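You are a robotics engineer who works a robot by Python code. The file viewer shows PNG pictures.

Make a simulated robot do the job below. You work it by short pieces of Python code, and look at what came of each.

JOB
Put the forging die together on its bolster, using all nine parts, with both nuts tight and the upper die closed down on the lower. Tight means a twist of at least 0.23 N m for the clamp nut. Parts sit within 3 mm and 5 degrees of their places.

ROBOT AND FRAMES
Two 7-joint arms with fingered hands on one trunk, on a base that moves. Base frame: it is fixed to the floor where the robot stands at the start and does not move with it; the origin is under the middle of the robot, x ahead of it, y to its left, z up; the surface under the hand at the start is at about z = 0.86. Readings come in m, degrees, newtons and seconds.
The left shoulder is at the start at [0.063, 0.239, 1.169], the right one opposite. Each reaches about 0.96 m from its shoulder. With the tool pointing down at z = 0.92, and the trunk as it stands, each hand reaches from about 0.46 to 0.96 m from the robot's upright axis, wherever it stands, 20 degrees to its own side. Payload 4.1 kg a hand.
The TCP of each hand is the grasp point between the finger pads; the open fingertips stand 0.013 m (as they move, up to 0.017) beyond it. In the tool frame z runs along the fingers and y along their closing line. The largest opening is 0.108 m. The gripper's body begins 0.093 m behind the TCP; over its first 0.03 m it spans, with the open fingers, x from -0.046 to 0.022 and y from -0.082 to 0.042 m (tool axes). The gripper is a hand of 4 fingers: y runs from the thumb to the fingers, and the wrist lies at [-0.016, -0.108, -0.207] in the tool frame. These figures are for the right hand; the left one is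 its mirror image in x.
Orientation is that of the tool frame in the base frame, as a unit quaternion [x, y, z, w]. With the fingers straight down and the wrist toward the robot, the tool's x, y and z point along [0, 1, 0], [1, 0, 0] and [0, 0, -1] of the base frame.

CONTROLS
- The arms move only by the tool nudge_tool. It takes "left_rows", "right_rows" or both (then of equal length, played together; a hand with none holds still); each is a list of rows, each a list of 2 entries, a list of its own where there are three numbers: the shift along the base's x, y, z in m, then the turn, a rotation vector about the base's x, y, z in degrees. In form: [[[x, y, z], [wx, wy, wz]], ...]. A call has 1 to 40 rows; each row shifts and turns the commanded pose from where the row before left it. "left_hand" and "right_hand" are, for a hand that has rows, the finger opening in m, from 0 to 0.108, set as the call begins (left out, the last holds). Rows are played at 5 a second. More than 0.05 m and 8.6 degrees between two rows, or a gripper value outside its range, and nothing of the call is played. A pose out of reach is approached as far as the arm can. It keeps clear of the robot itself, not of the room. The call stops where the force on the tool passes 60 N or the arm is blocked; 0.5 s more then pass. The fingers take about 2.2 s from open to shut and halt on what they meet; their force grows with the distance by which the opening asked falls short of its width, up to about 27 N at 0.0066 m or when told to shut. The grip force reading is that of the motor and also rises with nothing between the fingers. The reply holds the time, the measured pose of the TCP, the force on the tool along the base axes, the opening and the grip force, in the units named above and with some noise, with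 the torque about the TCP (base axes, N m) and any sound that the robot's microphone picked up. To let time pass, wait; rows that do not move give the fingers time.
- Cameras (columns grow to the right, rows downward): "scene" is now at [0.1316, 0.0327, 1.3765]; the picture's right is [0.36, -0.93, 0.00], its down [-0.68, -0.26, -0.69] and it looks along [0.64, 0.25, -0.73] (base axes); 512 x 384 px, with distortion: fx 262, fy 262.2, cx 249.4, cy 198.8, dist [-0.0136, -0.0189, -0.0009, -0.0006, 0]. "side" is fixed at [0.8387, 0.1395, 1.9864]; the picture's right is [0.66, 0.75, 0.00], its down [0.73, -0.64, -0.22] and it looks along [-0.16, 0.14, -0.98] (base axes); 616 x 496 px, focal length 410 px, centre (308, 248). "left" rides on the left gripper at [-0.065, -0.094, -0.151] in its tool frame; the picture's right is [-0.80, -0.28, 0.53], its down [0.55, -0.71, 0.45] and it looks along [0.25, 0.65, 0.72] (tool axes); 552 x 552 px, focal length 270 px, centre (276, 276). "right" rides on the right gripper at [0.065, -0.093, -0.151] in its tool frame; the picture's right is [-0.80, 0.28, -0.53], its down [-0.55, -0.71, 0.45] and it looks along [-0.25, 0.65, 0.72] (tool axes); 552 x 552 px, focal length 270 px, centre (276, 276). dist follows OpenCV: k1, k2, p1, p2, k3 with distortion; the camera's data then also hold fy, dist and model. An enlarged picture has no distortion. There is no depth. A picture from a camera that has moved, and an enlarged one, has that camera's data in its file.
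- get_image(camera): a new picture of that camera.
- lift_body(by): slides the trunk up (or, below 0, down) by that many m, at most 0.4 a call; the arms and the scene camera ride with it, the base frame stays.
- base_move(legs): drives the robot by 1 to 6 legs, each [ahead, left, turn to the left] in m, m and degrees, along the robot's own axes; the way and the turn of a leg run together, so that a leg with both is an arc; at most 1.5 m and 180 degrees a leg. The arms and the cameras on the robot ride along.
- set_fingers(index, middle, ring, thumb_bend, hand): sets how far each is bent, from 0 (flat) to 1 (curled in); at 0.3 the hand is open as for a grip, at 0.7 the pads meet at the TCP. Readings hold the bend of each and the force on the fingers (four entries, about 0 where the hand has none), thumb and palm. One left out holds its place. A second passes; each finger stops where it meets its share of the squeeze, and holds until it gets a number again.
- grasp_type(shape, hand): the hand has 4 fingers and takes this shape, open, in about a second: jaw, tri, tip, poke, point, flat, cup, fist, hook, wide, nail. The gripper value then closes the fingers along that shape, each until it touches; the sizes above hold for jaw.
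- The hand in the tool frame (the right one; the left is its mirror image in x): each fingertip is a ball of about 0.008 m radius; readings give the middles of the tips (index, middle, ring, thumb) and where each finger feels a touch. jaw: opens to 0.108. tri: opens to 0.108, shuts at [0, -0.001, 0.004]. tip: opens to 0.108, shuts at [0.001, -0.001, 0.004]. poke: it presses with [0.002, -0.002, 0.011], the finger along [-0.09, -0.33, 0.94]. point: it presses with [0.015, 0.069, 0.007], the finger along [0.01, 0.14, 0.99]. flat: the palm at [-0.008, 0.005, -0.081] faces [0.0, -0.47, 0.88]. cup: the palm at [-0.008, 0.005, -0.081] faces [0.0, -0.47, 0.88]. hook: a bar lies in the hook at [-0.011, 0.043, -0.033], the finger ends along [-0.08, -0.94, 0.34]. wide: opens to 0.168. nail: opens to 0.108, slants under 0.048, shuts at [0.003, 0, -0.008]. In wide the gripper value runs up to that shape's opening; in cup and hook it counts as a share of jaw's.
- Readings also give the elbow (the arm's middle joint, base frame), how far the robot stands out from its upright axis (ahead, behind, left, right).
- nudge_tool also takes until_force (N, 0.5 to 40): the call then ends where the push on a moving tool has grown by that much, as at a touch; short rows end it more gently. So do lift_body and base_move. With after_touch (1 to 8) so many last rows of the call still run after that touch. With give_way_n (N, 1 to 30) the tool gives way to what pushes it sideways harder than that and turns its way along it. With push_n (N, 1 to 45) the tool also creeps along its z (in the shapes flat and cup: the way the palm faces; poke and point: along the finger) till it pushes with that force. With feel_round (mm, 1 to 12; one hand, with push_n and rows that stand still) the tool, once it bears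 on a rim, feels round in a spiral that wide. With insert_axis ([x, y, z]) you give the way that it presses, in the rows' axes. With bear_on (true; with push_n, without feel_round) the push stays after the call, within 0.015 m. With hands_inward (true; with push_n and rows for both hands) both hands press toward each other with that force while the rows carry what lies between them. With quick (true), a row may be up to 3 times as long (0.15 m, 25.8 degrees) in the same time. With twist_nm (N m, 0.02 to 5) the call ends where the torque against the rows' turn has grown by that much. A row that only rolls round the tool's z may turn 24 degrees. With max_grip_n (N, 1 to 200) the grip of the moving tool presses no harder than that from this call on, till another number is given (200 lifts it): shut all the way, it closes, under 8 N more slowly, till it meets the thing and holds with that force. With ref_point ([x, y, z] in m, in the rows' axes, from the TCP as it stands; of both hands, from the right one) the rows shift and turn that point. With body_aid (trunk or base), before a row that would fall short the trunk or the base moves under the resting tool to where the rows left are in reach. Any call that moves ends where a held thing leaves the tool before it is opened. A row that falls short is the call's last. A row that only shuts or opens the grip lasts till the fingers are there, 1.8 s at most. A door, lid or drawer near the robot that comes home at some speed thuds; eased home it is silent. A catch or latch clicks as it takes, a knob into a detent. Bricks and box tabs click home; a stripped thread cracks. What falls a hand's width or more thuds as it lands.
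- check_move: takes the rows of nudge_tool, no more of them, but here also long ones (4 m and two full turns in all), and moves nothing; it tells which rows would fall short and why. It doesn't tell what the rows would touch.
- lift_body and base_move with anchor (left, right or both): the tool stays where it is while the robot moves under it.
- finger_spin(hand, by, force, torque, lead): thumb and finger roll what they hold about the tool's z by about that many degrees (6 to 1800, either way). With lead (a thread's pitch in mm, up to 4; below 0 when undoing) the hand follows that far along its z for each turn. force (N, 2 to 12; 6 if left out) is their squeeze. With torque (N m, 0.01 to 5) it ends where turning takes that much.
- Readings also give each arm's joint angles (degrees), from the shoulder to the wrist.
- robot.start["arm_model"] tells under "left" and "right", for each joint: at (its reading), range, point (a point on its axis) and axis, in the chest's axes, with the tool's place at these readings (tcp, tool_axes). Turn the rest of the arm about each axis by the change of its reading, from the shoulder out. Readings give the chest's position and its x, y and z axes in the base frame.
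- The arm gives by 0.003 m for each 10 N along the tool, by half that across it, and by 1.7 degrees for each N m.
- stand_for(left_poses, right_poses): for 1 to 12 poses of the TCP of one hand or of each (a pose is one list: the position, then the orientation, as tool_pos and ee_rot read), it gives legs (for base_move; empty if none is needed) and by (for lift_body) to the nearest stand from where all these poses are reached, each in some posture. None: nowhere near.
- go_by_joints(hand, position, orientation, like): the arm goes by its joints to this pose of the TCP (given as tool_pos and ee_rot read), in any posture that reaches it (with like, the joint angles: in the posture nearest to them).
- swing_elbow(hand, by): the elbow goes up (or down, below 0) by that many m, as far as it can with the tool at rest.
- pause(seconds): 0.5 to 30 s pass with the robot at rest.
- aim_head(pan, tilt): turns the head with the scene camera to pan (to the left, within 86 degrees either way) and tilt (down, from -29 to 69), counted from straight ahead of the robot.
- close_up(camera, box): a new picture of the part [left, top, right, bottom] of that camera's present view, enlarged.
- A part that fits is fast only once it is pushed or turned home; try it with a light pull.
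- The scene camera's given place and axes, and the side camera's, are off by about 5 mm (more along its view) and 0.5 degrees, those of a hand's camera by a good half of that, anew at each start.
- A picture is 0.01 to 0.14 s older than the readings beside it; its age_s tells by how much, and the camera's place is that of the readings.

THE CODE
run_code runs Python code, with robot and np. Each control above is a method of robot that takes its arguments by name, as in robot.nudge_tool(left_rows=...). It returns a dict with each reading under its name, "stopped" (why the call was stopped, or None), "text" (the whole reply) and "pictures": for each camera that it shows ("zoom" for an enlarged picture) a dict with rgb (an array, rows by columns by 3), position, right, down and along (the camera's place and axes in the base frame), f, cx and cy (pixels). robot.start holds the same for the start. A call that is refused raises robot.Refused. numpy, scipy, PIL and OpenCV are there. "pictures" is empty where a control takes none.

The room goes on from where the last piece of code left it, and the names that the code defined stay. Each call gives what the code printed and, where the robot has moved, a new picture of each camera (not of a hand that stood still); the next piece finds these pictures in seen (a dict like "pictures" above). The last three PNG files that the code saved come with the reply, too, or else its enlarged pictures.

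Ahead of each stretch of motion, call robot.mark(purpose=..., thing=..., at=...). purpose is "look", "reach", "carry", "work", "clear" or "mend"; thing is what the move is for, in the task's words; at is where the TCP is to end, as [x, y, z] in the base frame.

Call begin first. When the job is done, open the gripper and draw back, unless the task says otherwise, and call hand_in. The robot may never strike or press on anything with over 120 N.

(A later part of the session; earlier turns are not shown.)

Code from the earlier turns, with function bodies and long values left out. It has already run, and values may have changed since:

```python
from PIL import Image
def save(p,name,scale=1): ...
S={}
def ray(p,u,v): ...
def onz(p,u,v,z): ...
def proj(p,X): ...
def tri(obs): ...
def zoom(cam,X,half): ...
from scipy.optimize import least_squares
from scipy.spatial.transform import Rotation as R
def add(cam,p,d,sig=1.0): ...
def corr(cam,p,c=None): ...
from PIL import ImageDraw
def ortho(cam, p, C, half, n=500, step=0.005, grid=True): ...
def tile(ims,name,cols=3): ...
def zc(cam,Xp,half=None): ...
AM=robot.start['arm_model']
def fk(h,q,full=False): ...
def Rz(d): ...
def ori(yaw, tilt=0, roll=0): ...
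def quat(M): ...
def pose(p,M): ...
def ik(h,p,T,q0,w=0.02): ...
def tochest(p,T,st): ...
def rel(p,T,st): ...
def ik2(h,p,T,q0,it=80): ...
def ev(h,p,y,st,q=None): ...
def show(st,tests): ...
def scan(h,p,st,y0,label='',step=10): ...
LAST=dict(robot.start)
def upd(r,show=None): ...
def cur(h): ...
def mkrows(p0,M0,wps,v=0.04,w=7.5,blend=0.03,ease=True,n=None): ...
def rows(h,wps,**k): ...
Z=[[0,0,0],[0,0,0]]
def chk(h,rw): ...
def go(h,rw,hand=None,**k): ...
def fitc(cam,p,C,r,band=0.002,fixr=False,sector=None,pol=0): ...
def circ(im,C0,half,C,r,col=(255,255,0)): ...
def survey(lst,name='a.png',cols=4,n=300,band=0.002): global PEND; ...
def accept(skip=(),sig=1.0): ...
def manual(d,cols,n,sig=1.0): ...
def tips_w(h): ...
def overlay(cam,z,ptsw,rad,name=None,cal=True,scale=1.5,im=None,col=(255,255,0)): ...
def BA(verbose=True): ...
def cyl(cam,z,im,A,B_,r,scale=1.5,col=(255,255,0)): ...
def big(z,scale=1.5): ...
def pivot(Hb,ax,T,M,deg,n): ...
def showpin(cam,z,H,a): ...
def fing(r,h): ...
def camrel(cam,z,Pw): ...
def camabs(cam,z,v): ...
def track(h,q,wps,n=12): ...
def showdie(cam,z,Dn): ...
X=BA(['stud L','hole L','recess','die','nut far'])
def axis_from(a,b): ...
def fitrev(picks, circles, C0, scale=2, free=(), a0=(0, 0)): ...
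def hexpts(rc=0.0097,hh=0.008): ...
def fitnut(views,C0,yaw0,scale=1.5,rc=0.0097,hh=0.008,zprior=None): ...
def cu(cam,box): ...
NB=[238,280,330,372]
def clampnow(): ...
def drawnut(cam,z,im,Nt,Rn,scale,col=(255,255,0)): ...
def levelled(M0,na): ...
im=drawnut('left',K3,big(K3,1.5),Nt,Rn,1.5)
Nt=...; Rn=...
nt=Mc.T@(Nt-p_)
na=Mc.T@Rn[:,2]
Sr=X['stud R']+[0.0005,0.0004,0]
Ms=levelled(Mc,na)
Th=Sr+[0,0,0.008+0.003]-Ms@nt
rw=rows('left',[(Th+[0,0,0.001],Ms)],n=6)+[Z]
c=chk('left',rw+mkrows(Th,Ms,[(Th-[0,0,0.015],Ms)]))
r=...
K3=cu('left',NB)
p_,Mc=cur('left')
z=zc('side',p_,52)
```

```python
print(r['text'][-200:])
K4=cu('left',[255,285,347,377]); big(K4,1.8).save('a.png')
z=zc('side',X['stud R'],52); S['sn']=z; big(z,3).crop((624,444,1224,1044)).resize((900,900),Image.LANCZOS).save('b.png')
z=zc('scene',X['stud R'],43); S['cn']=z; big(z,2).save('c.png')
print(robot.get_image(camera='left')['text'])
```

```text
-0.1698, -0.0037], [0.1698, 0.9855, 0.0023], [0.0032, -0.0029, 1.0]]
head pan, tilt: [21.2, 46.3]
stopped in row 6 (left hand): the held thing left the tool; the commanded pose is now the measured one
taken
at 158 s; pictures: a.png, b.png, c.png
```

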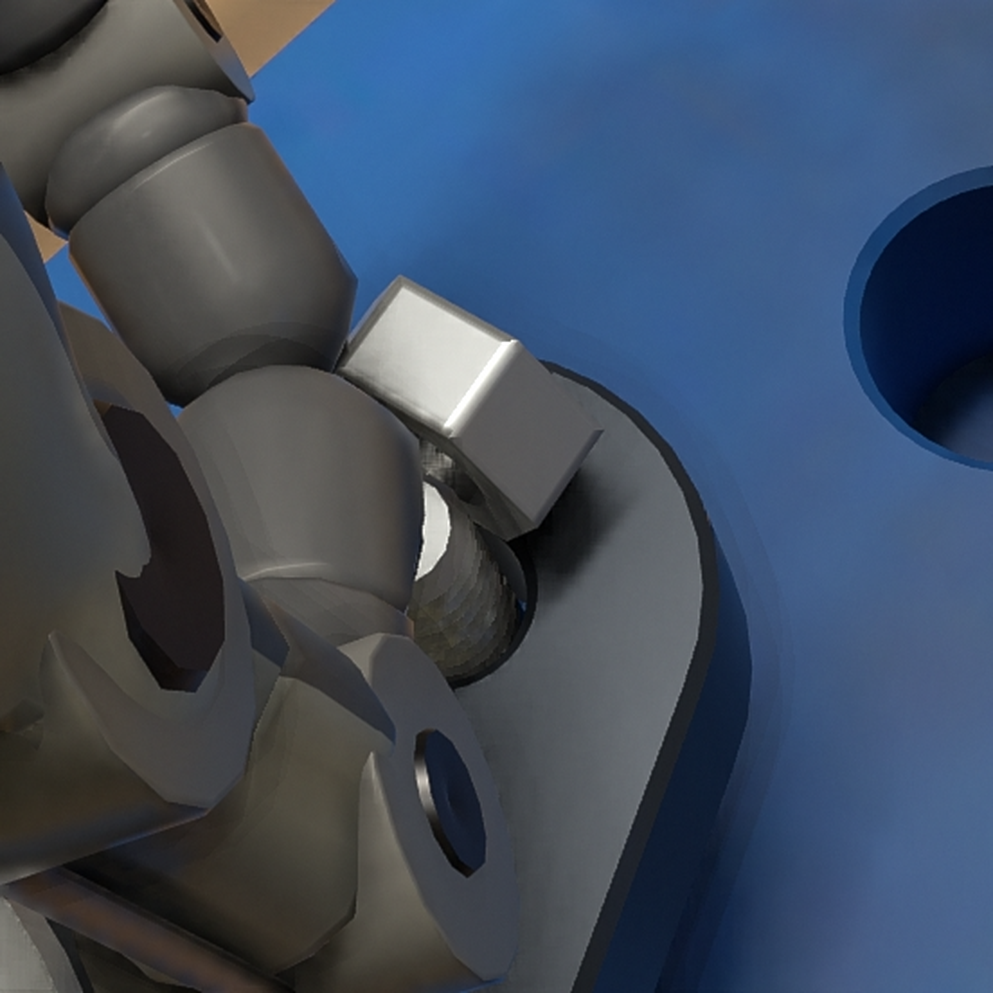

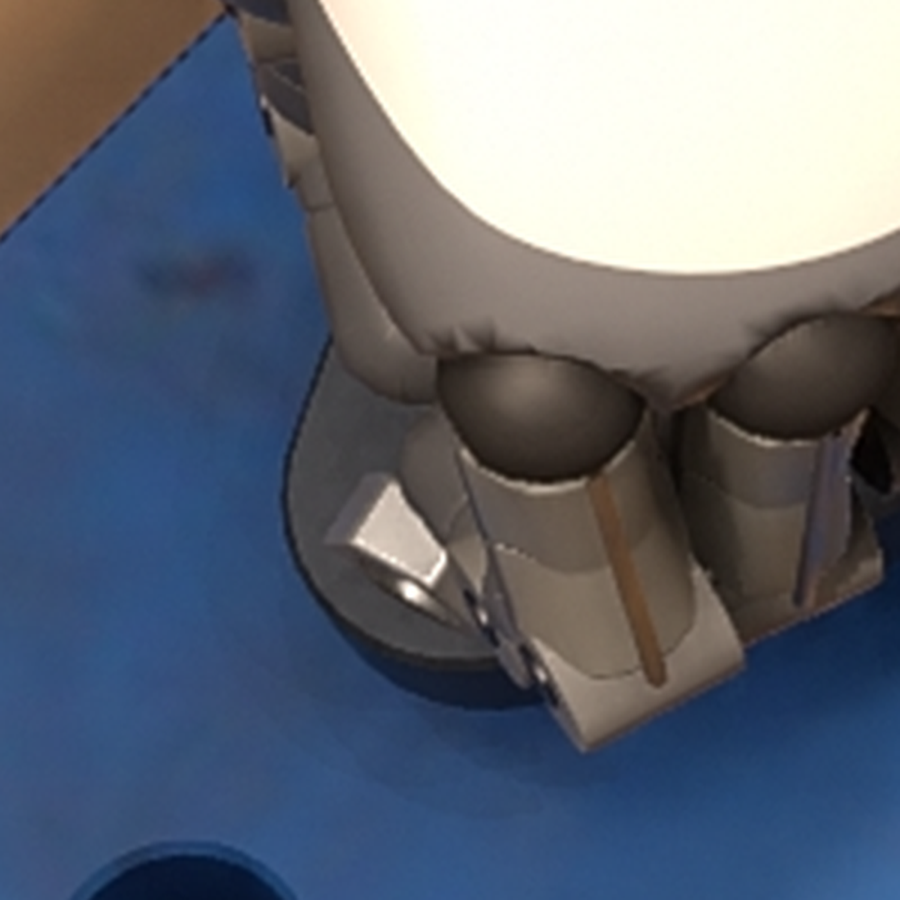

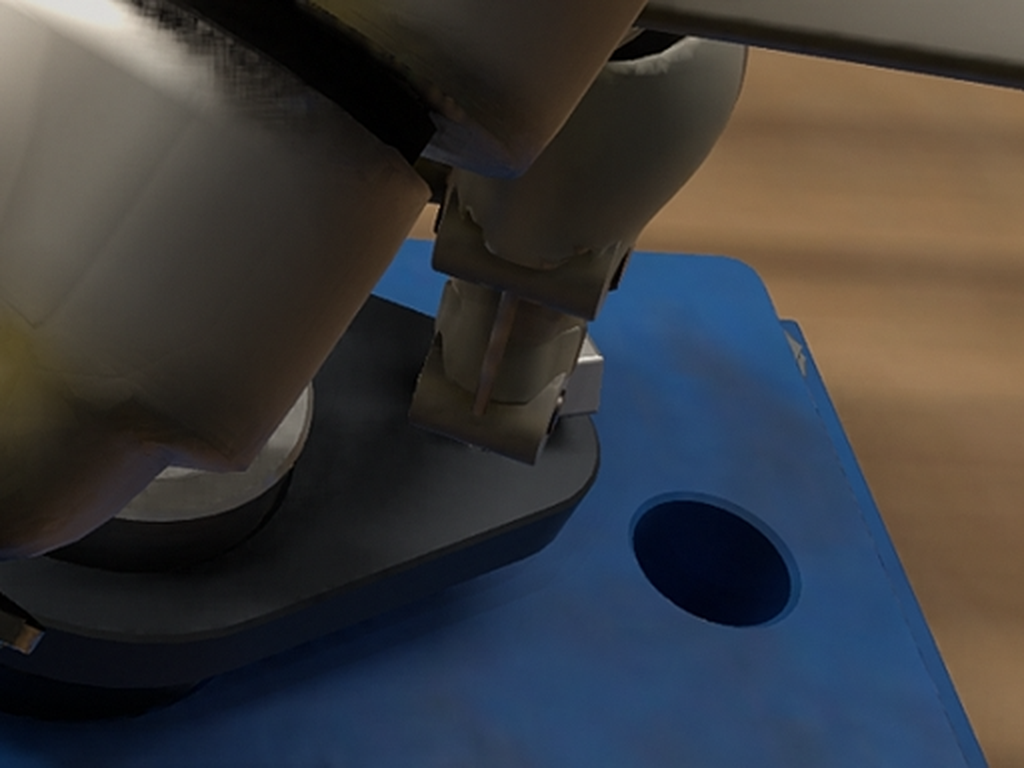

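```python
N0=np.array([0.452,0.172,0.950])
S['a_l']=zc('left',N0,46); S['a_r']=zc('right',N0,46); S['a_s']=zc('side',N0,52); S['a_c']=zc('scene',N0,43)
tile([big(S['a_l'],1.5),big(S['a_r'],1.5)],'t1.png',2)
tile([big(S['a_s'],1.5),big(S['a_c'],1.5)],'t2.png',2)
pl=robot.get_image(camera='left')['pictures']['left']; pr=robot.get_image(camera='right')['pictures']['right']; ps=robot.get_image(camera='scene')['pictures']['scene']; pd=robot.get_image(camera='side')['pictures']['side']
tile([big(pl,1.2),big(pr,1.2),big(ps,1.2),big(pd,1.1)],'t3.png',2)
```

```text
at 158 s; pictures: t1.png, t2.png, t3.png
```

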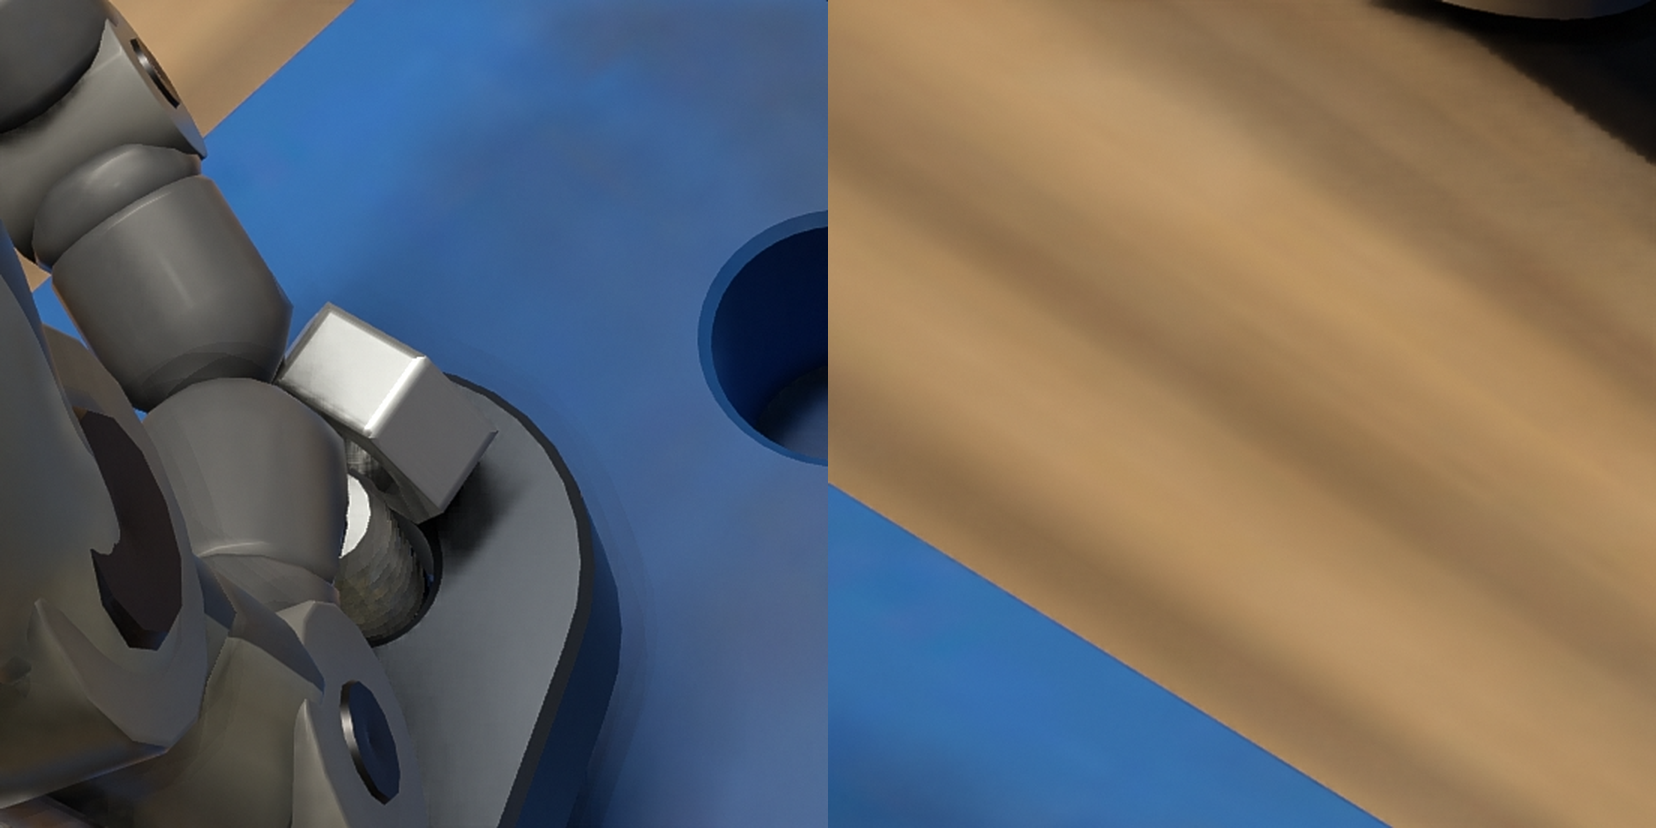

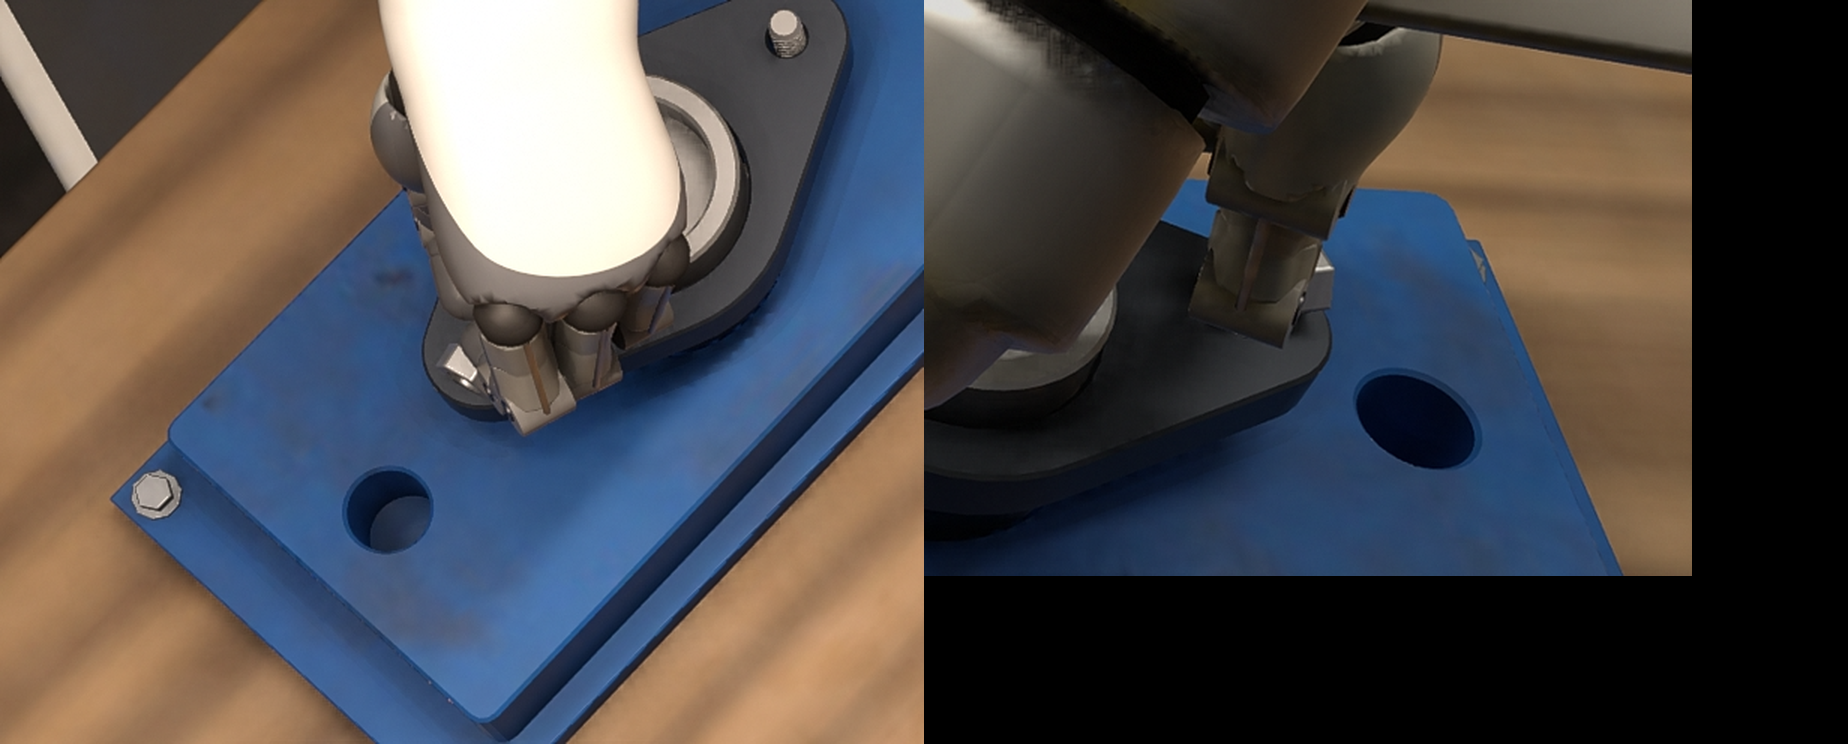

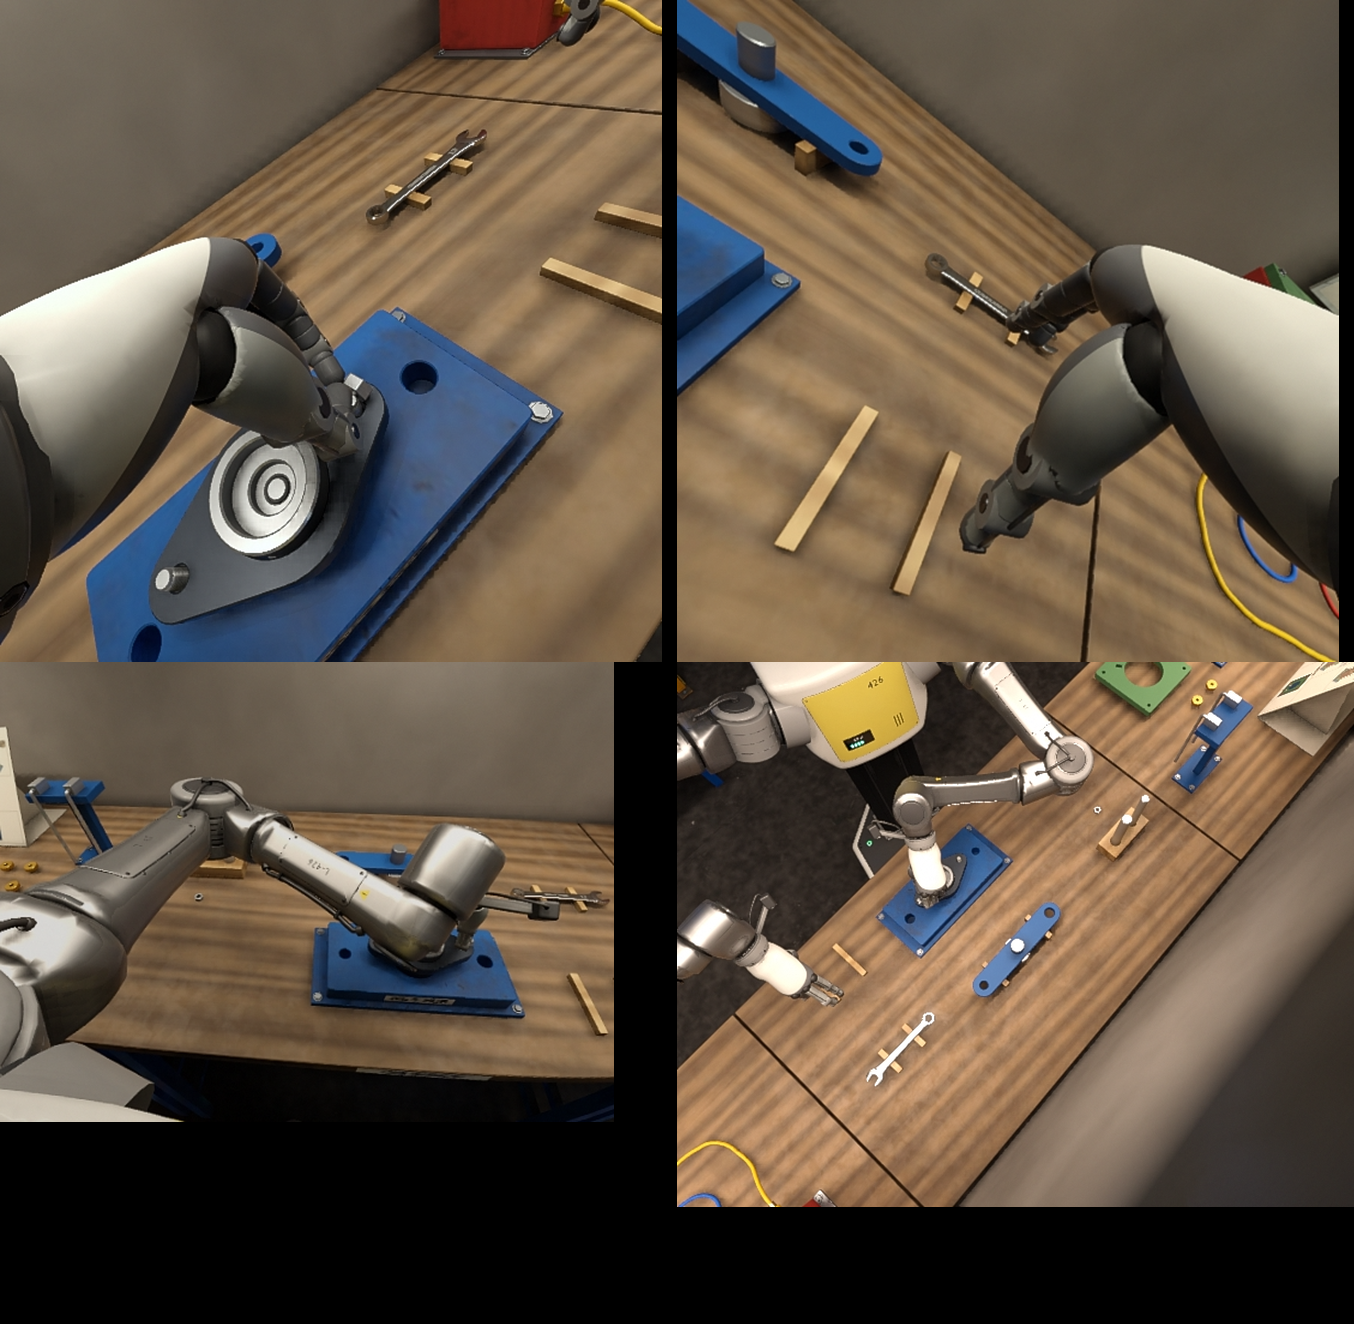

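```python
ql=corr('left',S['a_l']); qs=corr('side',S['a_s'])
def nutpts(x,rc=0.0096,hh=0.008):
    # x: cx,cy,cz,yaw of axis (pointing away from stud), spin
    a=np.array([np.cos(x[3]),np.sin(x[3]),0]); b=np.cross([0,0,1.],a); 
    an=np.radians(np.arange(6)*60.)+x[4]
    ring=np.outer(np.cos(an),b)*rc+np.outer(np.sin(an),[0,0,1.])*rc
    return x[:3]+ring+a*hh/2, x[:3]+ring-a*hh/2   # outer, inner ; corner 0 toward b
obs=[('o',1,(329,303)),('o',2,(424,356)),('i',2,(369,433)),('i',1,(278,381)),('o',3,(497,432)),('i',3,(443,513))]
def f(x):
    O,I=nutpts(x[:5],x[5]); r=[]
    for s_,k,uv in obs:
        r+=list(proj(ql,(O if s_=='o' else I)[k])[0]*1.5-np.array(uv))
    r.append((x[2]-0.9503)/0.0001)
    return r
s=least_squares(f,[0.452,0.172,0.950,np.radians(-80),0,0.0096],x_scale=[1e-3]*3+[.05]*2+[1e-3]); print(s.x[:3],np.degrees(s.x[3:5]),s.x[5],np.round(s.fun,1))
NP=s.x
ims=[]
for cam,key in(('left','a_l'),('side','a_s'),('scene','a_c')):
    q=corr(cam,S[key]); im=big(S[key],1.5); d=ImageDraw.Draw(im)
    for P_ in nutpts(NP[:5],NP[5]):
        u=proj(q,P_)*1.5-.5; d.line([tuple(a) for a in np.vstack([u,u[:1]])],fill=(255,255,0))
    t=np.linspace(0,6.283,60)
    for rr,zz in((0.004,0.9533),(0.018,0.942)):
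        u=proj(q,np.c_[0.4476+rr*np.cos(t),0.1825+rr*np.sin(t),0*t+zz])*1.5-.5; d.line([tuple(a) for a in u],fill=(255,0,0))
    ims.append(im)
tile(ims[:2],'t1.png',2)
```

```text
[0.4538 0.1744 0.9503] [-71.5871  -1.8856] 0.009618131101926754 [ 2.7  0.2  1.9 -0.4 -1.8  3.7 -4.6  0.3  2.3 -1.8 -0.5 -2.2 -0.3]
at 158 s; pictures: t1.png
```

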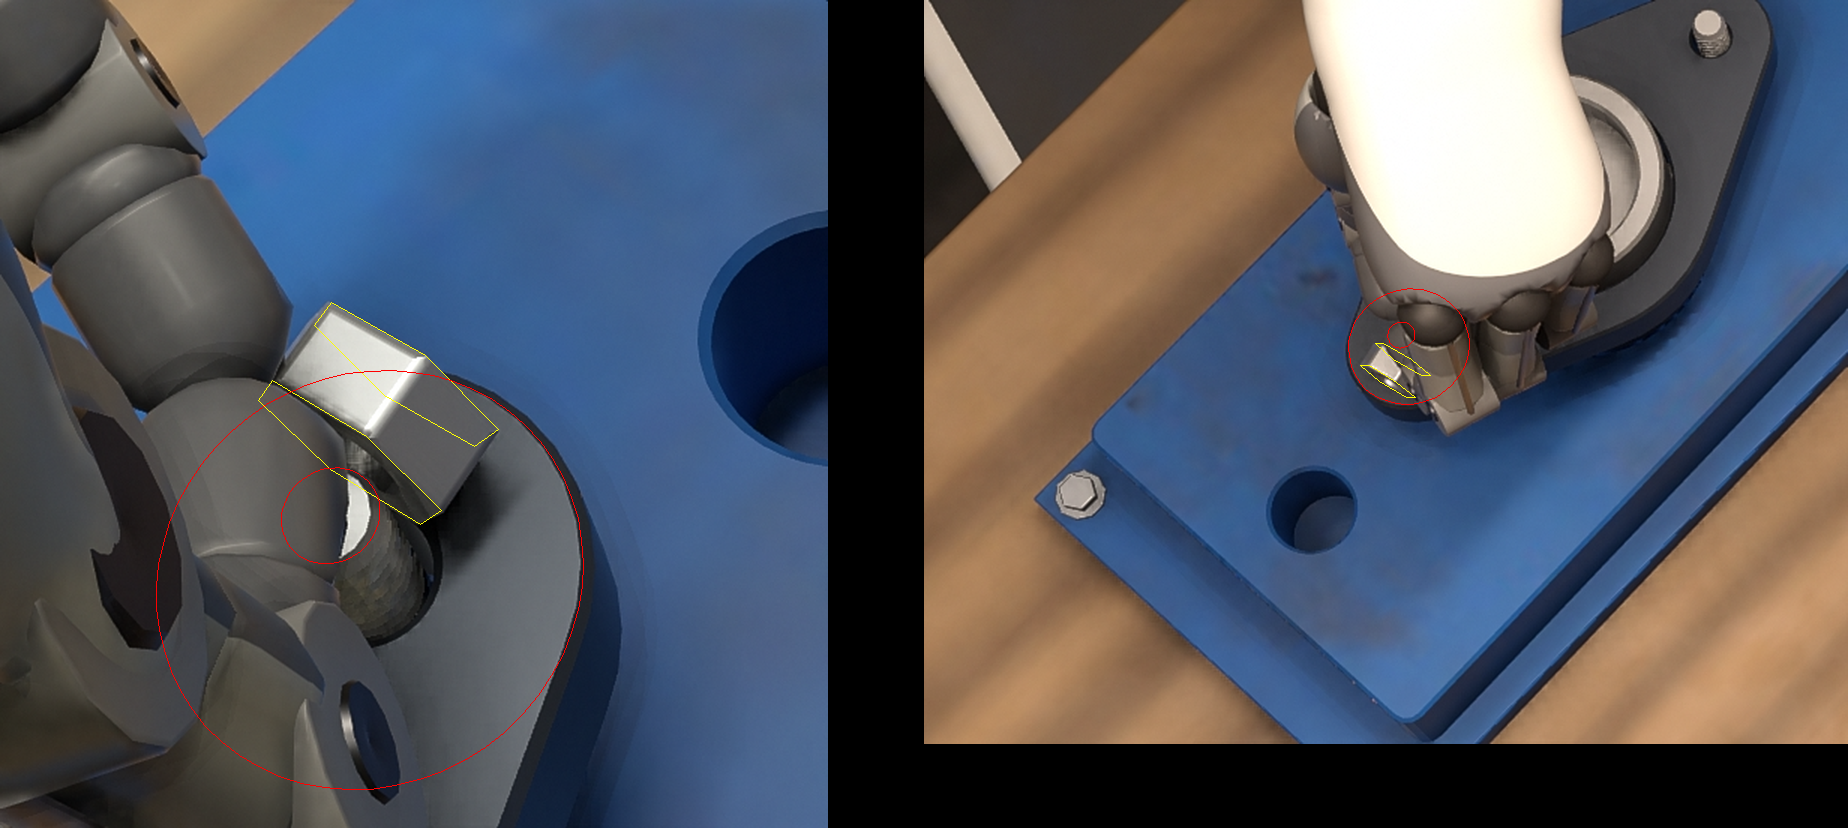

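```python
def tochest(p,M):
    C=np.array(LAST['chest axes']); c=np.array(LAST['chest position'])
    U,_,Vt=np.linalg.svd(C); C=U@Vt
    return C@(np.array(p)-c), C@M
def towld(P):
    C=np.array(LAST['chest axes']); return np.array(LAST['chest position'])+np.array(P)@C
def sol(h,p,M,q0=None):
    q0=LAST[h+'_joint angles'] if q0 is None else q0
    q,e,m=ik2(h,*tochest(p,M),q0,120); P=towld(fk(h,q,True)[2])
    return q,e,m,P
# sanity
p_,M_=cur('right'); print(towld(fk('right',LAST['right_joint angles'])[0]),p_)
NC=np.array([0.4538,0.174,0.9503])
rng=np.random.default_rng(0)
for phi in (90,80,65,45,20,-10):
    q,e,m,P=sol('right',NC,ori(18.4,-8,phi)); print(phi,np.round(q),'%.1f %.0f'%(e,m),'elbow',P[3],'wrist',P[5],P[6])
print('others')
rg=np.array(AM['right']['range'])
out=[]
for i in range(25):
    q,e,m,P=sol('right',NC,ori(18.4,-8,80),rng.uniform(rg[:,0],rg[:,1]))
    if e<1 and not any(np.abs(q-o).max()<15 for o in out): out.append(q); print(np.round(q),'%.0f'%m,'elbow',P[3],'w',P[5])
```

```text
[ 0.4648 -0.1014  1.0296] [ 0.4677 -0.0999  1.0288]
90 [  14.   22.   -1.   92.  -76.   77. -157.] 0.0 15 elbow [ 0.1057 -0.0324  0.8317] wrist [ 0.4153 -0.0569  0.9493] [ 0.4325 -0.0049  0.9447]
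80 [  16.   28.   -5.   95.  -78.   76. -158.] 0.0 14 elbow [ 0.1153 -0.0688  0.8538] wrist [ 0.4199 -0.055   0.9851] [ 0.4363 -0.0039  0.973 ]
65 [  22.   40.  -13.   99.  -80.   71. -157.] 0.0 15 elbow [ 0.1314 -0.1281  0.905 ] wrist [ 0.4231 -0.0411  1.0374] [0.4391 0.0062 1.0144]
45 [  37.   59.  -35.  106.  -81.   58. -154.] 0.0 18 elbow [ 0.163  -0.2018  1.0281] wrist [ 0.4197 -0.0037  1.0989] [0.4368 0.0348 1.0635]
20 [  79.   70.  -83.  114.  -90.   43. -139.] 0.0 30 elbow [ 0.224  -0.2012  1.2288] wrist [0.4042 0.0668 1.1524] [0.425  0.0896 1.1069]
-10 [  99.   58.  -93.  122. -112.   63. -120.] 0.0 22 elbow [ 0.2937 -0.1266  1.3012] wrist [0.3731 0.1682 1.17  ] [0.4008 0.1694 1.1225]
others
[ 50.  71. -84. 110.   8.  31. 141.] 31 elbow [ 0.1585 -0.2297  1.1114] w [ 0.4199 -0.055   0.9851]
[  16.   28.   -4.   95.  -78.   76. -158.] 14 elbow [ 0.1155 -0.0679  0.8534] w [ 0.4199 -0.055   0.9851]
[  89.   65. -120.  100. -140.  -44.  -51.] 24 elbow [ 0.2544 -0.1774  1.2483] w [ 0.4199 -0.055   0.9852]
[ 26.  59. -30. 117. 123. -42.  31.] 27 elbow [ 0.1124 -0.2065  0.9993] w [ 0.4198 -0.055   0.9851]
[ 17.  41. -11. 118. 105. -61.  42.] 26 elbow [ 0.0969 -0.1362  0.8996] w [ 0.4198 -0.055   0.9851]
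at 158 s; pictures: none, as the robot has not moved
```

```python
def trace(h,rw,p0=None,M0=None,q0=None,every=2,it=10):
    if p0 is None: p0,M0=cur(h)
    q=np.array(LAST[h+'_joint angles'] if q0 is None else q0,float); p_=np.array(p0,float); M=M0.copy()
    for i,(d,w) in enumerate(rw):
        p_=p_+d; M=R.from_rotvec(np.radians(w)).as_matrix()@M
        q,e,m=ik2(h,*tochest(p_,M),q,it); P=towld(fk(h,q,True)[2])
        if i%every==0 or i==len(rw)-1: print(i,np.round(q),'e%.1f m%.0f'%(e,m),'elb',np.round(P[3],2),'wr',np.round(P[5],2))
    return q
MP=ori(18.4,-8,80); PRE=NC-0.03*MP[:,2]
rw=rows('right',[((0.472,0.07,1.0),ori(16,-6,62)),(PRE,MP)],blend=0.05)
chk('right',rw); qa=trace('right',rw,it=12)
rw2=mkrows(NC,MP,[(NC+[0,0,0.016],MP),((0.4476,0.1825,0.968),ori(18.4,0,-10))])
trace('right',rw2,NC,MP,qa,it=12)
print('flipped'); trace('right',rw2,NC,MP,[89,65,-120,100,-140,-44,-51],it=12)
full=rw+mkrows(PRE,MP,[(NC,MP)])+rw2
chk('right',full)
print(tips_w('left'))
for y in (4,-56,-116): 
    q,e,m,P=sol('left',(0.5378,0.6978,0.87),ori(y)); print(y,np.round(q),e,m,P[3])
```

```text
13 rows: every row is in reach
right fingertips at the last pose, as now bent (base frame): [[0.52, 0.171, 0.955], [0.521, 0.169, 0.937], [0.476, 0.083, 0.941], [0.406, 0.128, 0.957]]
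0 [  84.   98.  -88.  106.  -79.   43. -170.] e0.0 m2 elb [ 0.06 -0.24  1.29] wr [ 0.36 -0.13  1.23]
2 [  38.   85.  -29.  101.  -80.   60. -170.] e0.0 m2 elb [ 0.07 -0.26  1.17] wr [ 0.38 -0.14  1.22]
4 [  28.   63.   -5.   97.  -86.   80. -167.] e0.0 m5 elb [ 0.11 -0.23  1.04] wr [ 0.4  -0.15  1.19]
6 [  27.   53.   -2.   94.  -83.   83. -165.] e0.0 m7 elb [ 0.13 -0.19  0.99] wr [ 0.41 -0.15  1.16]
8 [  25.   44.    0.   92.  -80.   84. -162.] e0.0 m10 elb [ 0.14 -0.16  0.94] wr [ 0.43 -0.15  1.11]
10 [  21.   34.   -1.   91.  -78.   81. -160.] e0.0 m12 elb [ 0.13 -0.11  0.89] wr [ 0.43 -0.11  1.03]
12 [  18.   29.   -2.   91.  -77.   79. -159.] e0.0 m13 elb [ 0.12 -0.07  0.86] wr [ 0.43 -0.08  0.99]
0 [  17.   28.   -3.   96.  -79.   77. -155.] e0.0 m17 elb [ 0.12 -0.07  0.85] wr [ 0.42 -0.05  1.  ]
2 [  20.   34.   -6.  100.  -84.   76. -155.] e0.0 m17 elb [ 0.13 -0.1   0.88] wr [ 0.42 -0.04  1.04]
4 [  25.   41.  -11.  105.  -90.   74. -153.] e0.0 m19 elb [ 0.15 -0.13  0.92] wr [ 0.41 -0.02  1.09]
6 [  31.   47.  -17.  111.  -97.   73. -149.] e0.0 m23 elb [ 0.17 -0.16  0.97] wr [0.4  0.01 1.12]
8 [  39.   53.  -25.  117. -104.   74. -144.] e0.0 m27 elb [ 0.19 -0.18  1.02] wr [0.39 0.05 1.15]
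10 [  49.   56.  -34.  122. -113.   78. -138.] e0.0 m22 elb [ 0.22 -0.18  1.07] wr [0.37 0.1  1.17]
12 [  60.   55.  -44.  127. -121.   85. -132.] e0.0 m17 elb [ 0.26 -0.17  1.11] wr [0.35 0.14 1.18]
14 [  67.   55.  -52.  129. -125.   88. -129.] e0.0 m15 elb [ 0.28 -0.16  1.14] wr [0.34 0.17 1.17]
flipped
0 [  91.   66. -121.  101. -140.  -43.  -49.] e0.0 m24 elb [ 0.25 -0.18  1.26] wr [ 0.42 -0.05  1.  ]
2 [ 100.   67. -125.  106. -143.  -34.  -51.] e0.0 m21 elb [ 0.25 -0.17  1.3 ] wr [ 0.42 -0.04  1.04]
4 [ 111.   65. -132.  111. -145.  -23.  -53.] e0.0 m15 elb [ 0.25 -0.15  1.35] wr [ 0.41 -0.02  1.09]
6 [ 120.   61. -137.  117. -146.  -11.  -55.] e0.0 m10 elb [ 0.25 -0.11  1.39] wr [0.4  0.01 1.12]
8 [ 128.   55. -140.  122. -144.    0.  -58.] e0.0 m7 elb [ 0.25 -0.07  1.43] wr [0.39 0.05 1.15]
10 [ 132.   50. -139.  124. -133.   13.  -72.] e0.0 m8 elb [ 0.26 -0.03  1.46] wr [0.37 0.1  1.17]
12 [ 129.   51. -129.  127. -124.   33.  -87.] e0.0 m17 elb [ 0.27 -0.04  1.44] wr [0.35 0.14 1.18]
14 [ 125.   51. -121.  129. -123.   45.  -91.] e0.0 m15 elb [ 0.28 -0.04  1.43] wr [0.34 0.17 1.17]
29 rows: right hand would fall short: row 28 (row 28: the arm would meet the other arm; short by 0.001 m and 5.0 degrees; the last pose is in reach with the trunk moved by -0.05 m; with body_aid the robot looks for a place from which the rows are in reach)
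right fingertips at the last pose, as now bent (base frame): [[0.503, 0.21, 0.962], [0.511, 0.193, 0.965], [0.447, 0.166, 1.032], [0.393, 0.157, 0.967]]
[[0.4559 0.182  0.972 ]
 [0.4525 0.2075 1.0119]
 [0.454  0.2275 1.0165]
 [0.444  0.1876 0.9727]]
4 [ 36.  96. -69. 136.  26. -55.  94.] 1.9816855835000395e-13 8.381911652284913 [0.2316 0.9502 1.2104]
-56 [ 49.  99. -74. 124.  96. -25. -16.] 2.993172891646904e-13 19.593121131518643 [0.2309 0.9454 1.2463]
-116 [ 49.  84. -57. 102. 127. -73. -87.] 3.85371236703633e-13 36.7266556367357 [0.3011 0.9183 1.1834]
at 158 s; pictures: scene, side
```

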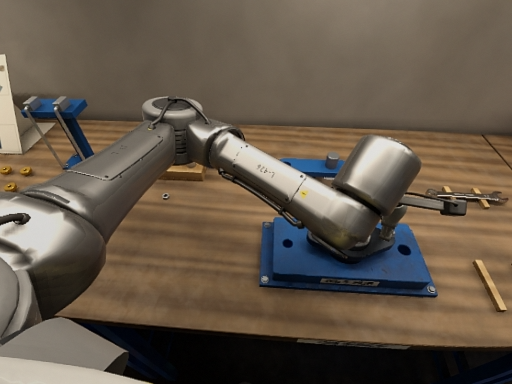

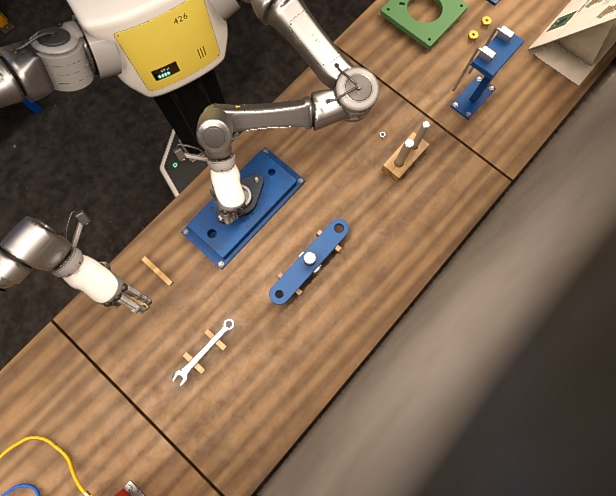

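```python
ps=corr('side',seen['side'])
print('bench edge',[np.round(onz(ps,u,v,0.86),3) for u,v in((52,322),(175,200),(342,52))])
def solz(h,p,M,dz,q0=None): 
    q,e,m,P=sol(h,np.array(p)-[0,0,dz],M,q0); return q,e,m,P+[0,0,dz]
for dz in (0,0.08,0.15):
    print('dz',dz)
    for lab,h,p_,M in (('pick','right',NC,MP),('place','right',(0.4476,0.1825,0.957),ori(18,0,-10)),('spin','right',(0.4476,0.1825,0.955),ori(18)),('spin','right',(0.4476,0.1825,0.955),ori(-20)),('studL r','right',(0.4319,0.3135,0.955),ori(20)),
        ('nut2','left',(0.5378,0.6978,0.862),ori(-56)),('nut2 -116','left',(0.5378,0.6978,0.862),ori(-116)),('studL -116','left',(0.4319,0.3135,0.957),ori(-116)),('studL -56','left',(0.4319,0.3135,0.957),ori(-56)),('studL -90','left',(0.4319,0.3135,0.957),ori(-90)),
        ('pil','left',(0.632,0.728,1.16),ori(-30)),('holeL','left',(0.4252,0.3671,1.05),ori(-120)),('holeR','left',(0.4543,0.129,1.05),ori(-50))):
        q,e,m,P=solz(h,p_,M,dz); print('  ',lab,np.round(q),'e%.1f m%.0f'%(e,m),'elb',np.round(P[3],2))
```

```text
bench edge [array([ 0.347, -0.349,  0.86 ]), array([0.29 , 0.111, 0.86 ]), array([0.246, 0.804, 0.86 ])]
dz 0
   pick [  16.   28.   -5.   95.  -78.   76. -158.] e0.0 m14 elb [ 0.12 -0.07  0.85]
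   place [  97.   59.  -91.  129. -122.   66. -109.] e0.0 m15 elb [ 0.29 -0.13  1.3 ]
   spin [  91.   65.  -87.  127. -118.   56. -114.] e0.0 m17 elb [ 0.26 -0.17  1.27]
   spin [ 106.   51. -100.  127. -117.   76.  -66.] e0.0 m17 elb [ 0.32 -0.08  1.33]
   studL r [ 101.   43.  -90.  125. -121.   64.  -95.] e0.0 m19 elb [ 0.35 -0.04  1.3 ]
   nut2 [ 49.  99. -75. 124.  95. -24. -15.] e0.0 m20 elb [0.23 0.94 1.24]
   nut2 -116 [ 48.  84. -58. 101. 127. -73. -88.] e0.0 m37 elb [0.3  0.92 1.18]
   studL -116 [ 80.  55. -74. 129. 103. -50. -21.] e0.0 m15 elb [0.46 0.74 1.21]
   studL -56 [ 122.   47. -137.  139.   10.  -31.  119.] e0.0 m5 elb [0.42 0.65 1.41]
   studL -90 [ 74.  57. -73. 138.  72. -51.  20.] e0.0 m6 elb [0.45 0.77 1.17]
   pil [ 59.  98. -38. 109. 101. -67.  12.] e0.0 m35 elb [0.25 0.93 1.27]
   holeL [ 78.  62. -56. 130. 119. -64. -27.] e0.0 m14 elb [0.43 0.79 1.22]
   holeR [ 98.  30. -78. 120.  61. -70.  78.] e0.0 m24 elb [0.48 0.55 1.27]
dz 0.08
   pick [  13.   16.    5.   86.  -89.   86. -169.] e0.0 m3 elb [0.11 0.   0.9 ]
   place [  86.   55.  -91.  128. -135.   68. -106.] e0.0 m16 elb [ 0.31 -0.13  1.31]
   spin [  78.   61.  -84.  126. -131.   58. -112.] e0.0 m18 elb [ 0.27 -0.17  1.28]
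   spin [  97.   46. -103.  125. -128.   77.  -60.] e0.0 m19 elb [ 0.35 -0.07  1.35]
   studL r [  91.   38.  -92.  124. -133.   66.  -92.] e0.0 m20 elb [ 0.37 -0.04  1.31]
   nut2 [  65.   91. -107.  119.   82.   -9.   -7.] e0.0 m25 elb [0.28 0.93 1.31]
   nut2 -116 [ 44.  78. -62.  96. 123. -68. -92.] e0.0 m41 elb [0.32 0.91 1.22]
   studL -116 [ 78.  52. -85. 127.  94. -42. -23.] e0.0 m17 elb [0.46 0.73 1.26]
   studL -56 [ 101.   47. -127.  136.   11.  -43.  107.] e0.0 m8 elb [0.47 0.67 1.37]
   studL -90 [  83.   55. -102.  134.   51.  -31.   33.] e0.0 m10 elb [0.46 0.74 1.29]
   pil [ 52.  99. -44. 114.  96. -55.  13.] e0.0 m30 elb [0.23 0.94 1.35]
   holeL [ 78.  62. -70. 132. 111. -54. -31.] e0.0 m12 elb [0.43 0.79 1.29]
   holeR [ 88.  27. -83. 119.  49. -70.  79.] e0.0 m25 elb [0.49 0.55 1.27]
dz 0.15
   pick [  11.   14.    4.   76.  -89.   85. -172.] e14.1 m0 elb [0.1  0.01 0.96]
   place [  75.   51.  -90.  125. -145.   68. -107.] e0.0 m19 elb [ 0.31 -0.13  1.31]
   spin [  65.   57.  -79.  122. -140.   58. -115.] e0.0 m22 elb [ 0.26 -0.17  1.27]
   spin [  90.   41. -106.  121. -137.   77.  -56.] e0.0 m23 elb [ 0.36 -0.06  1.37]
   studL r [  81.   35.  -93.  120. -143.   66.  -93.] e0.0 m21 elb [ 0.37 -0.04  1.31]
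   nut2 [  51.   84. -105.  103.   15.    5.   53.] e0.0 m41 elb [0.29 0.92 1.32]
   nut2 -116 [ 53.  72. -96.  72. -35.  60.  52.] e0.0 m51 elb [0.35 0.88 1.27]
   studL -116 [ 101.   39. -136.  117.   34.    8.   35.] e0.0 m11 elb [0.48 0.62 1.43]
   studL -56 [ 65.  48. -98. 133.  18. -57.  75.] e0.0 m11 elb [0.45 0.74 1.24]
   studL -90 [  72.   51. -100.  128.   44.  -33.   31.] e0.0 m16 elb [0.45 0.74 1.29]
   pil [ 50.  99. -53. 116.  89. -45.  16.] e0.0 m28 elb [0.24 0.94 1.41]
   holeL [ 77.  60. -82. 131. 103. -45. -33.] e0.0 m13 elb [0.44 0.78 1.35]
   holeR [ 79.  24. -85. 116.  40. -70.  78.] e0.0 m28 elb [0.48 0.55 1.28]
at 158 s; pictures: none, as the robot has not moved
```

```python
MP=ori(18.4,-7,76); PRE=NC-0.028*MP[:,2]
N2=np.array([0.5378,0.6978,0.868])
pL,ML=cur('left')
rl=rows('left',[(pL+[0.003,0.012,0.05],ML),((0.50,0.58,1.03),ori(-45)),(N2+[0,0,0.045],ori(-56))],blend=0.05)
rr=rows('right',[((0.472,0.07,1.0),ori(16,-5,58)),(PRE,MP)],blend=0.05,w=6)
n=max(len(rl),len(rr)+5); rr=[Z]*(n-len(rr))+rr+[Z]; rl=rl+[Z]*(n+1-len(rl))
print(len(rl),len(rr)); c=robot.check_move(left_rows=rl,right_rows=rr); print(c['text'])
assert 'every row is in reach' in c['text']
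robot.mark(purpose='mend',thing='clamp nut',at=PRE.tolist())
upd(robot.grasp_type(shape='tip',hand='right'))
r=upd(robot.nudge_tool(left_rows=rl,right_rows=rr,left_hand=0.027,right_hand=0.032),'right'); upd(r,'left'); fing(r,'right'); print(r['right_elbow'],r['chest position'])
S['b_r']=zc('right',NC,60); S['b_c']=zc('scene',NC,43); S['b_s']=zc('side',NC,52)
tile([big(S['b_r']),big(S['b_c']),big(S['b_s'])],'t1.png',2)
```

```text
21 21
left hand would fall short: row 8, 9, 10, 11 (row 8: joint 3, 4 at its end (1 is at the shoulder); short by 0.011 m and 1.0 degrees; another posture of the arm reaches the last pose; with body_aid the robot looks for a place from which the rows are in reach)
left fingertips at the last pose, as now bent (base frame): [[0.539, 0.691, 0.918], [0.543, 0.707, 0.963], [0.556, 0.721, 0.972], [0.532, 0.704, 0.92]]
right fingertips at the last pose, as now bent (base frame): [[0.519, 0.174, 0.957], [0.52, 0.171, 0.939], [0.477, 0.085, 0.946], [0.406, 0.13, 0.957]]
Traceback (most recent call last):
  File "code99", line 8, in <module>
    assert 'every row is in reach' in c['text']
           ^^^^^^^^^^^^^^^^^^^^^^^^^^^^^^^^^^^^
AssertionError
at 158 s; pictures: scene, side
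```

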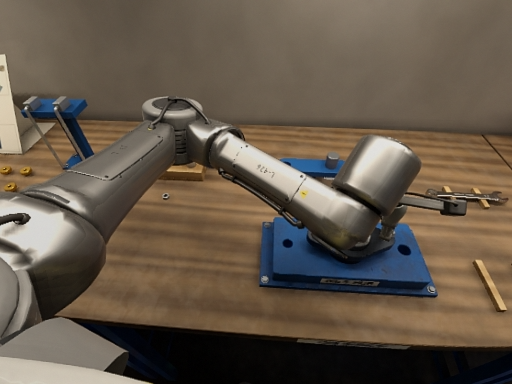

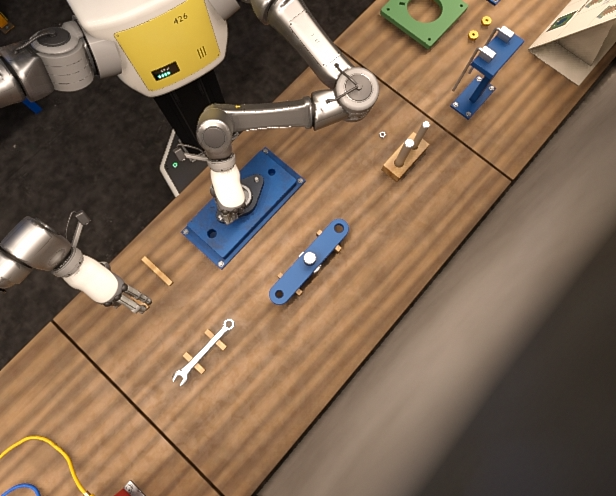

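```python
rl=rows('left',[(pL+[0.004,0.012,0.045],ML),((0.545,0.36,1.04),ori(-45)),((0.535,0.60,1.0),ori(-56)),(N2+[0,0,0.045],ori(-56))],blend=0.05)
rr=rows('right',[((0.472,0.07,1.0),ori(16,-5,58)),(PRE,MP)],blend=0.05,w=6)
n=max(len(rl),len(rr)+5); rr=[Z]*(n-len(rr))+rr+[Z]; rl=rl+[Z]*(n+1-len(rl))
print(len(rl),len(rr)); c=robot.check_move(left_rows=rl,right_rows=rr); print(c['text'])
assert 'every row is in reach' in c['text']
robot.mark(purpose='mend',thing='clamp nut',at=PRE.tolist())
upd(robot.grasp_type(shape='tip',hand='right'))
r=upd(robot.nudge_tool(left_rows=rl,right_rows=rr,right_hand=0.032),'right'); upd(r,'left'); fing(r,'right'); print(r['right_elbow'],r['chest position'])
S['b_r']=zc('right',NC,60); S['b_c']=zc('scene',NC,43); S['b_s']=zc('side',NC,52)
tile([big(S['b_r']),big(S['b_c']),big(S['b_s'])],'t1.png',2)
```

```text
21 21
every row is in reach
left fingertips at the last pose, as now bent (base frame): [[0.539, 0.691, 0.918], [0.543, 0.707, 0.963], [0.556, 0.72, 0.972], [0.532, 0.703, 0.92]]
right fingertips at the last pose, as now bent (base frame): [[0.519, 0.174, 0.957], [0.52, 0.171, 0.939], [0.477, 0.085, 0.946], [0.406, 0.13, 0.957]]
t 164.3 stop None right pos [0.4651, 0.1494, 0.9568] yaw 18.5 z [-0.336  0.91  -0.243] F [0.3, 0.5, -0.3] M [0.0, 0.02, 0.0] open 0.0332 grip 0.1 q [22.1, 50.2, -26.2, 94.4, -55.7, 57.5, -169.6]
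t 164.3 stop None left pos [0.5394, 0.6981, 0.9128] yaw -56.4 z [-0.003 -0.005 -1.   ] F [0.7, 0.2, -0.6] M [0.0, -0.01, 0.0] open 0.0001 grip 5.2 q [49.2, 102.9, -66.6, 126.4, 102.6, -30.6, -17.3]
{'finger forces': [0.1, 0.0, 0.0, 0.0, 0.0, 0.0], 'fingertips': [[-0.0003, 0.0231, 0.0041], [-0.0097, -0.0041, -0.0516], [-0.0267, -0.0082, -0.0595], [-0.0018, -0.0253, 0.003]]}
[0.1137, -0.1683, 0.9485] [-0.0217, 0.3759, 1.1698]
at 164 s; pictures: scene, right, left, side, t1.png
```

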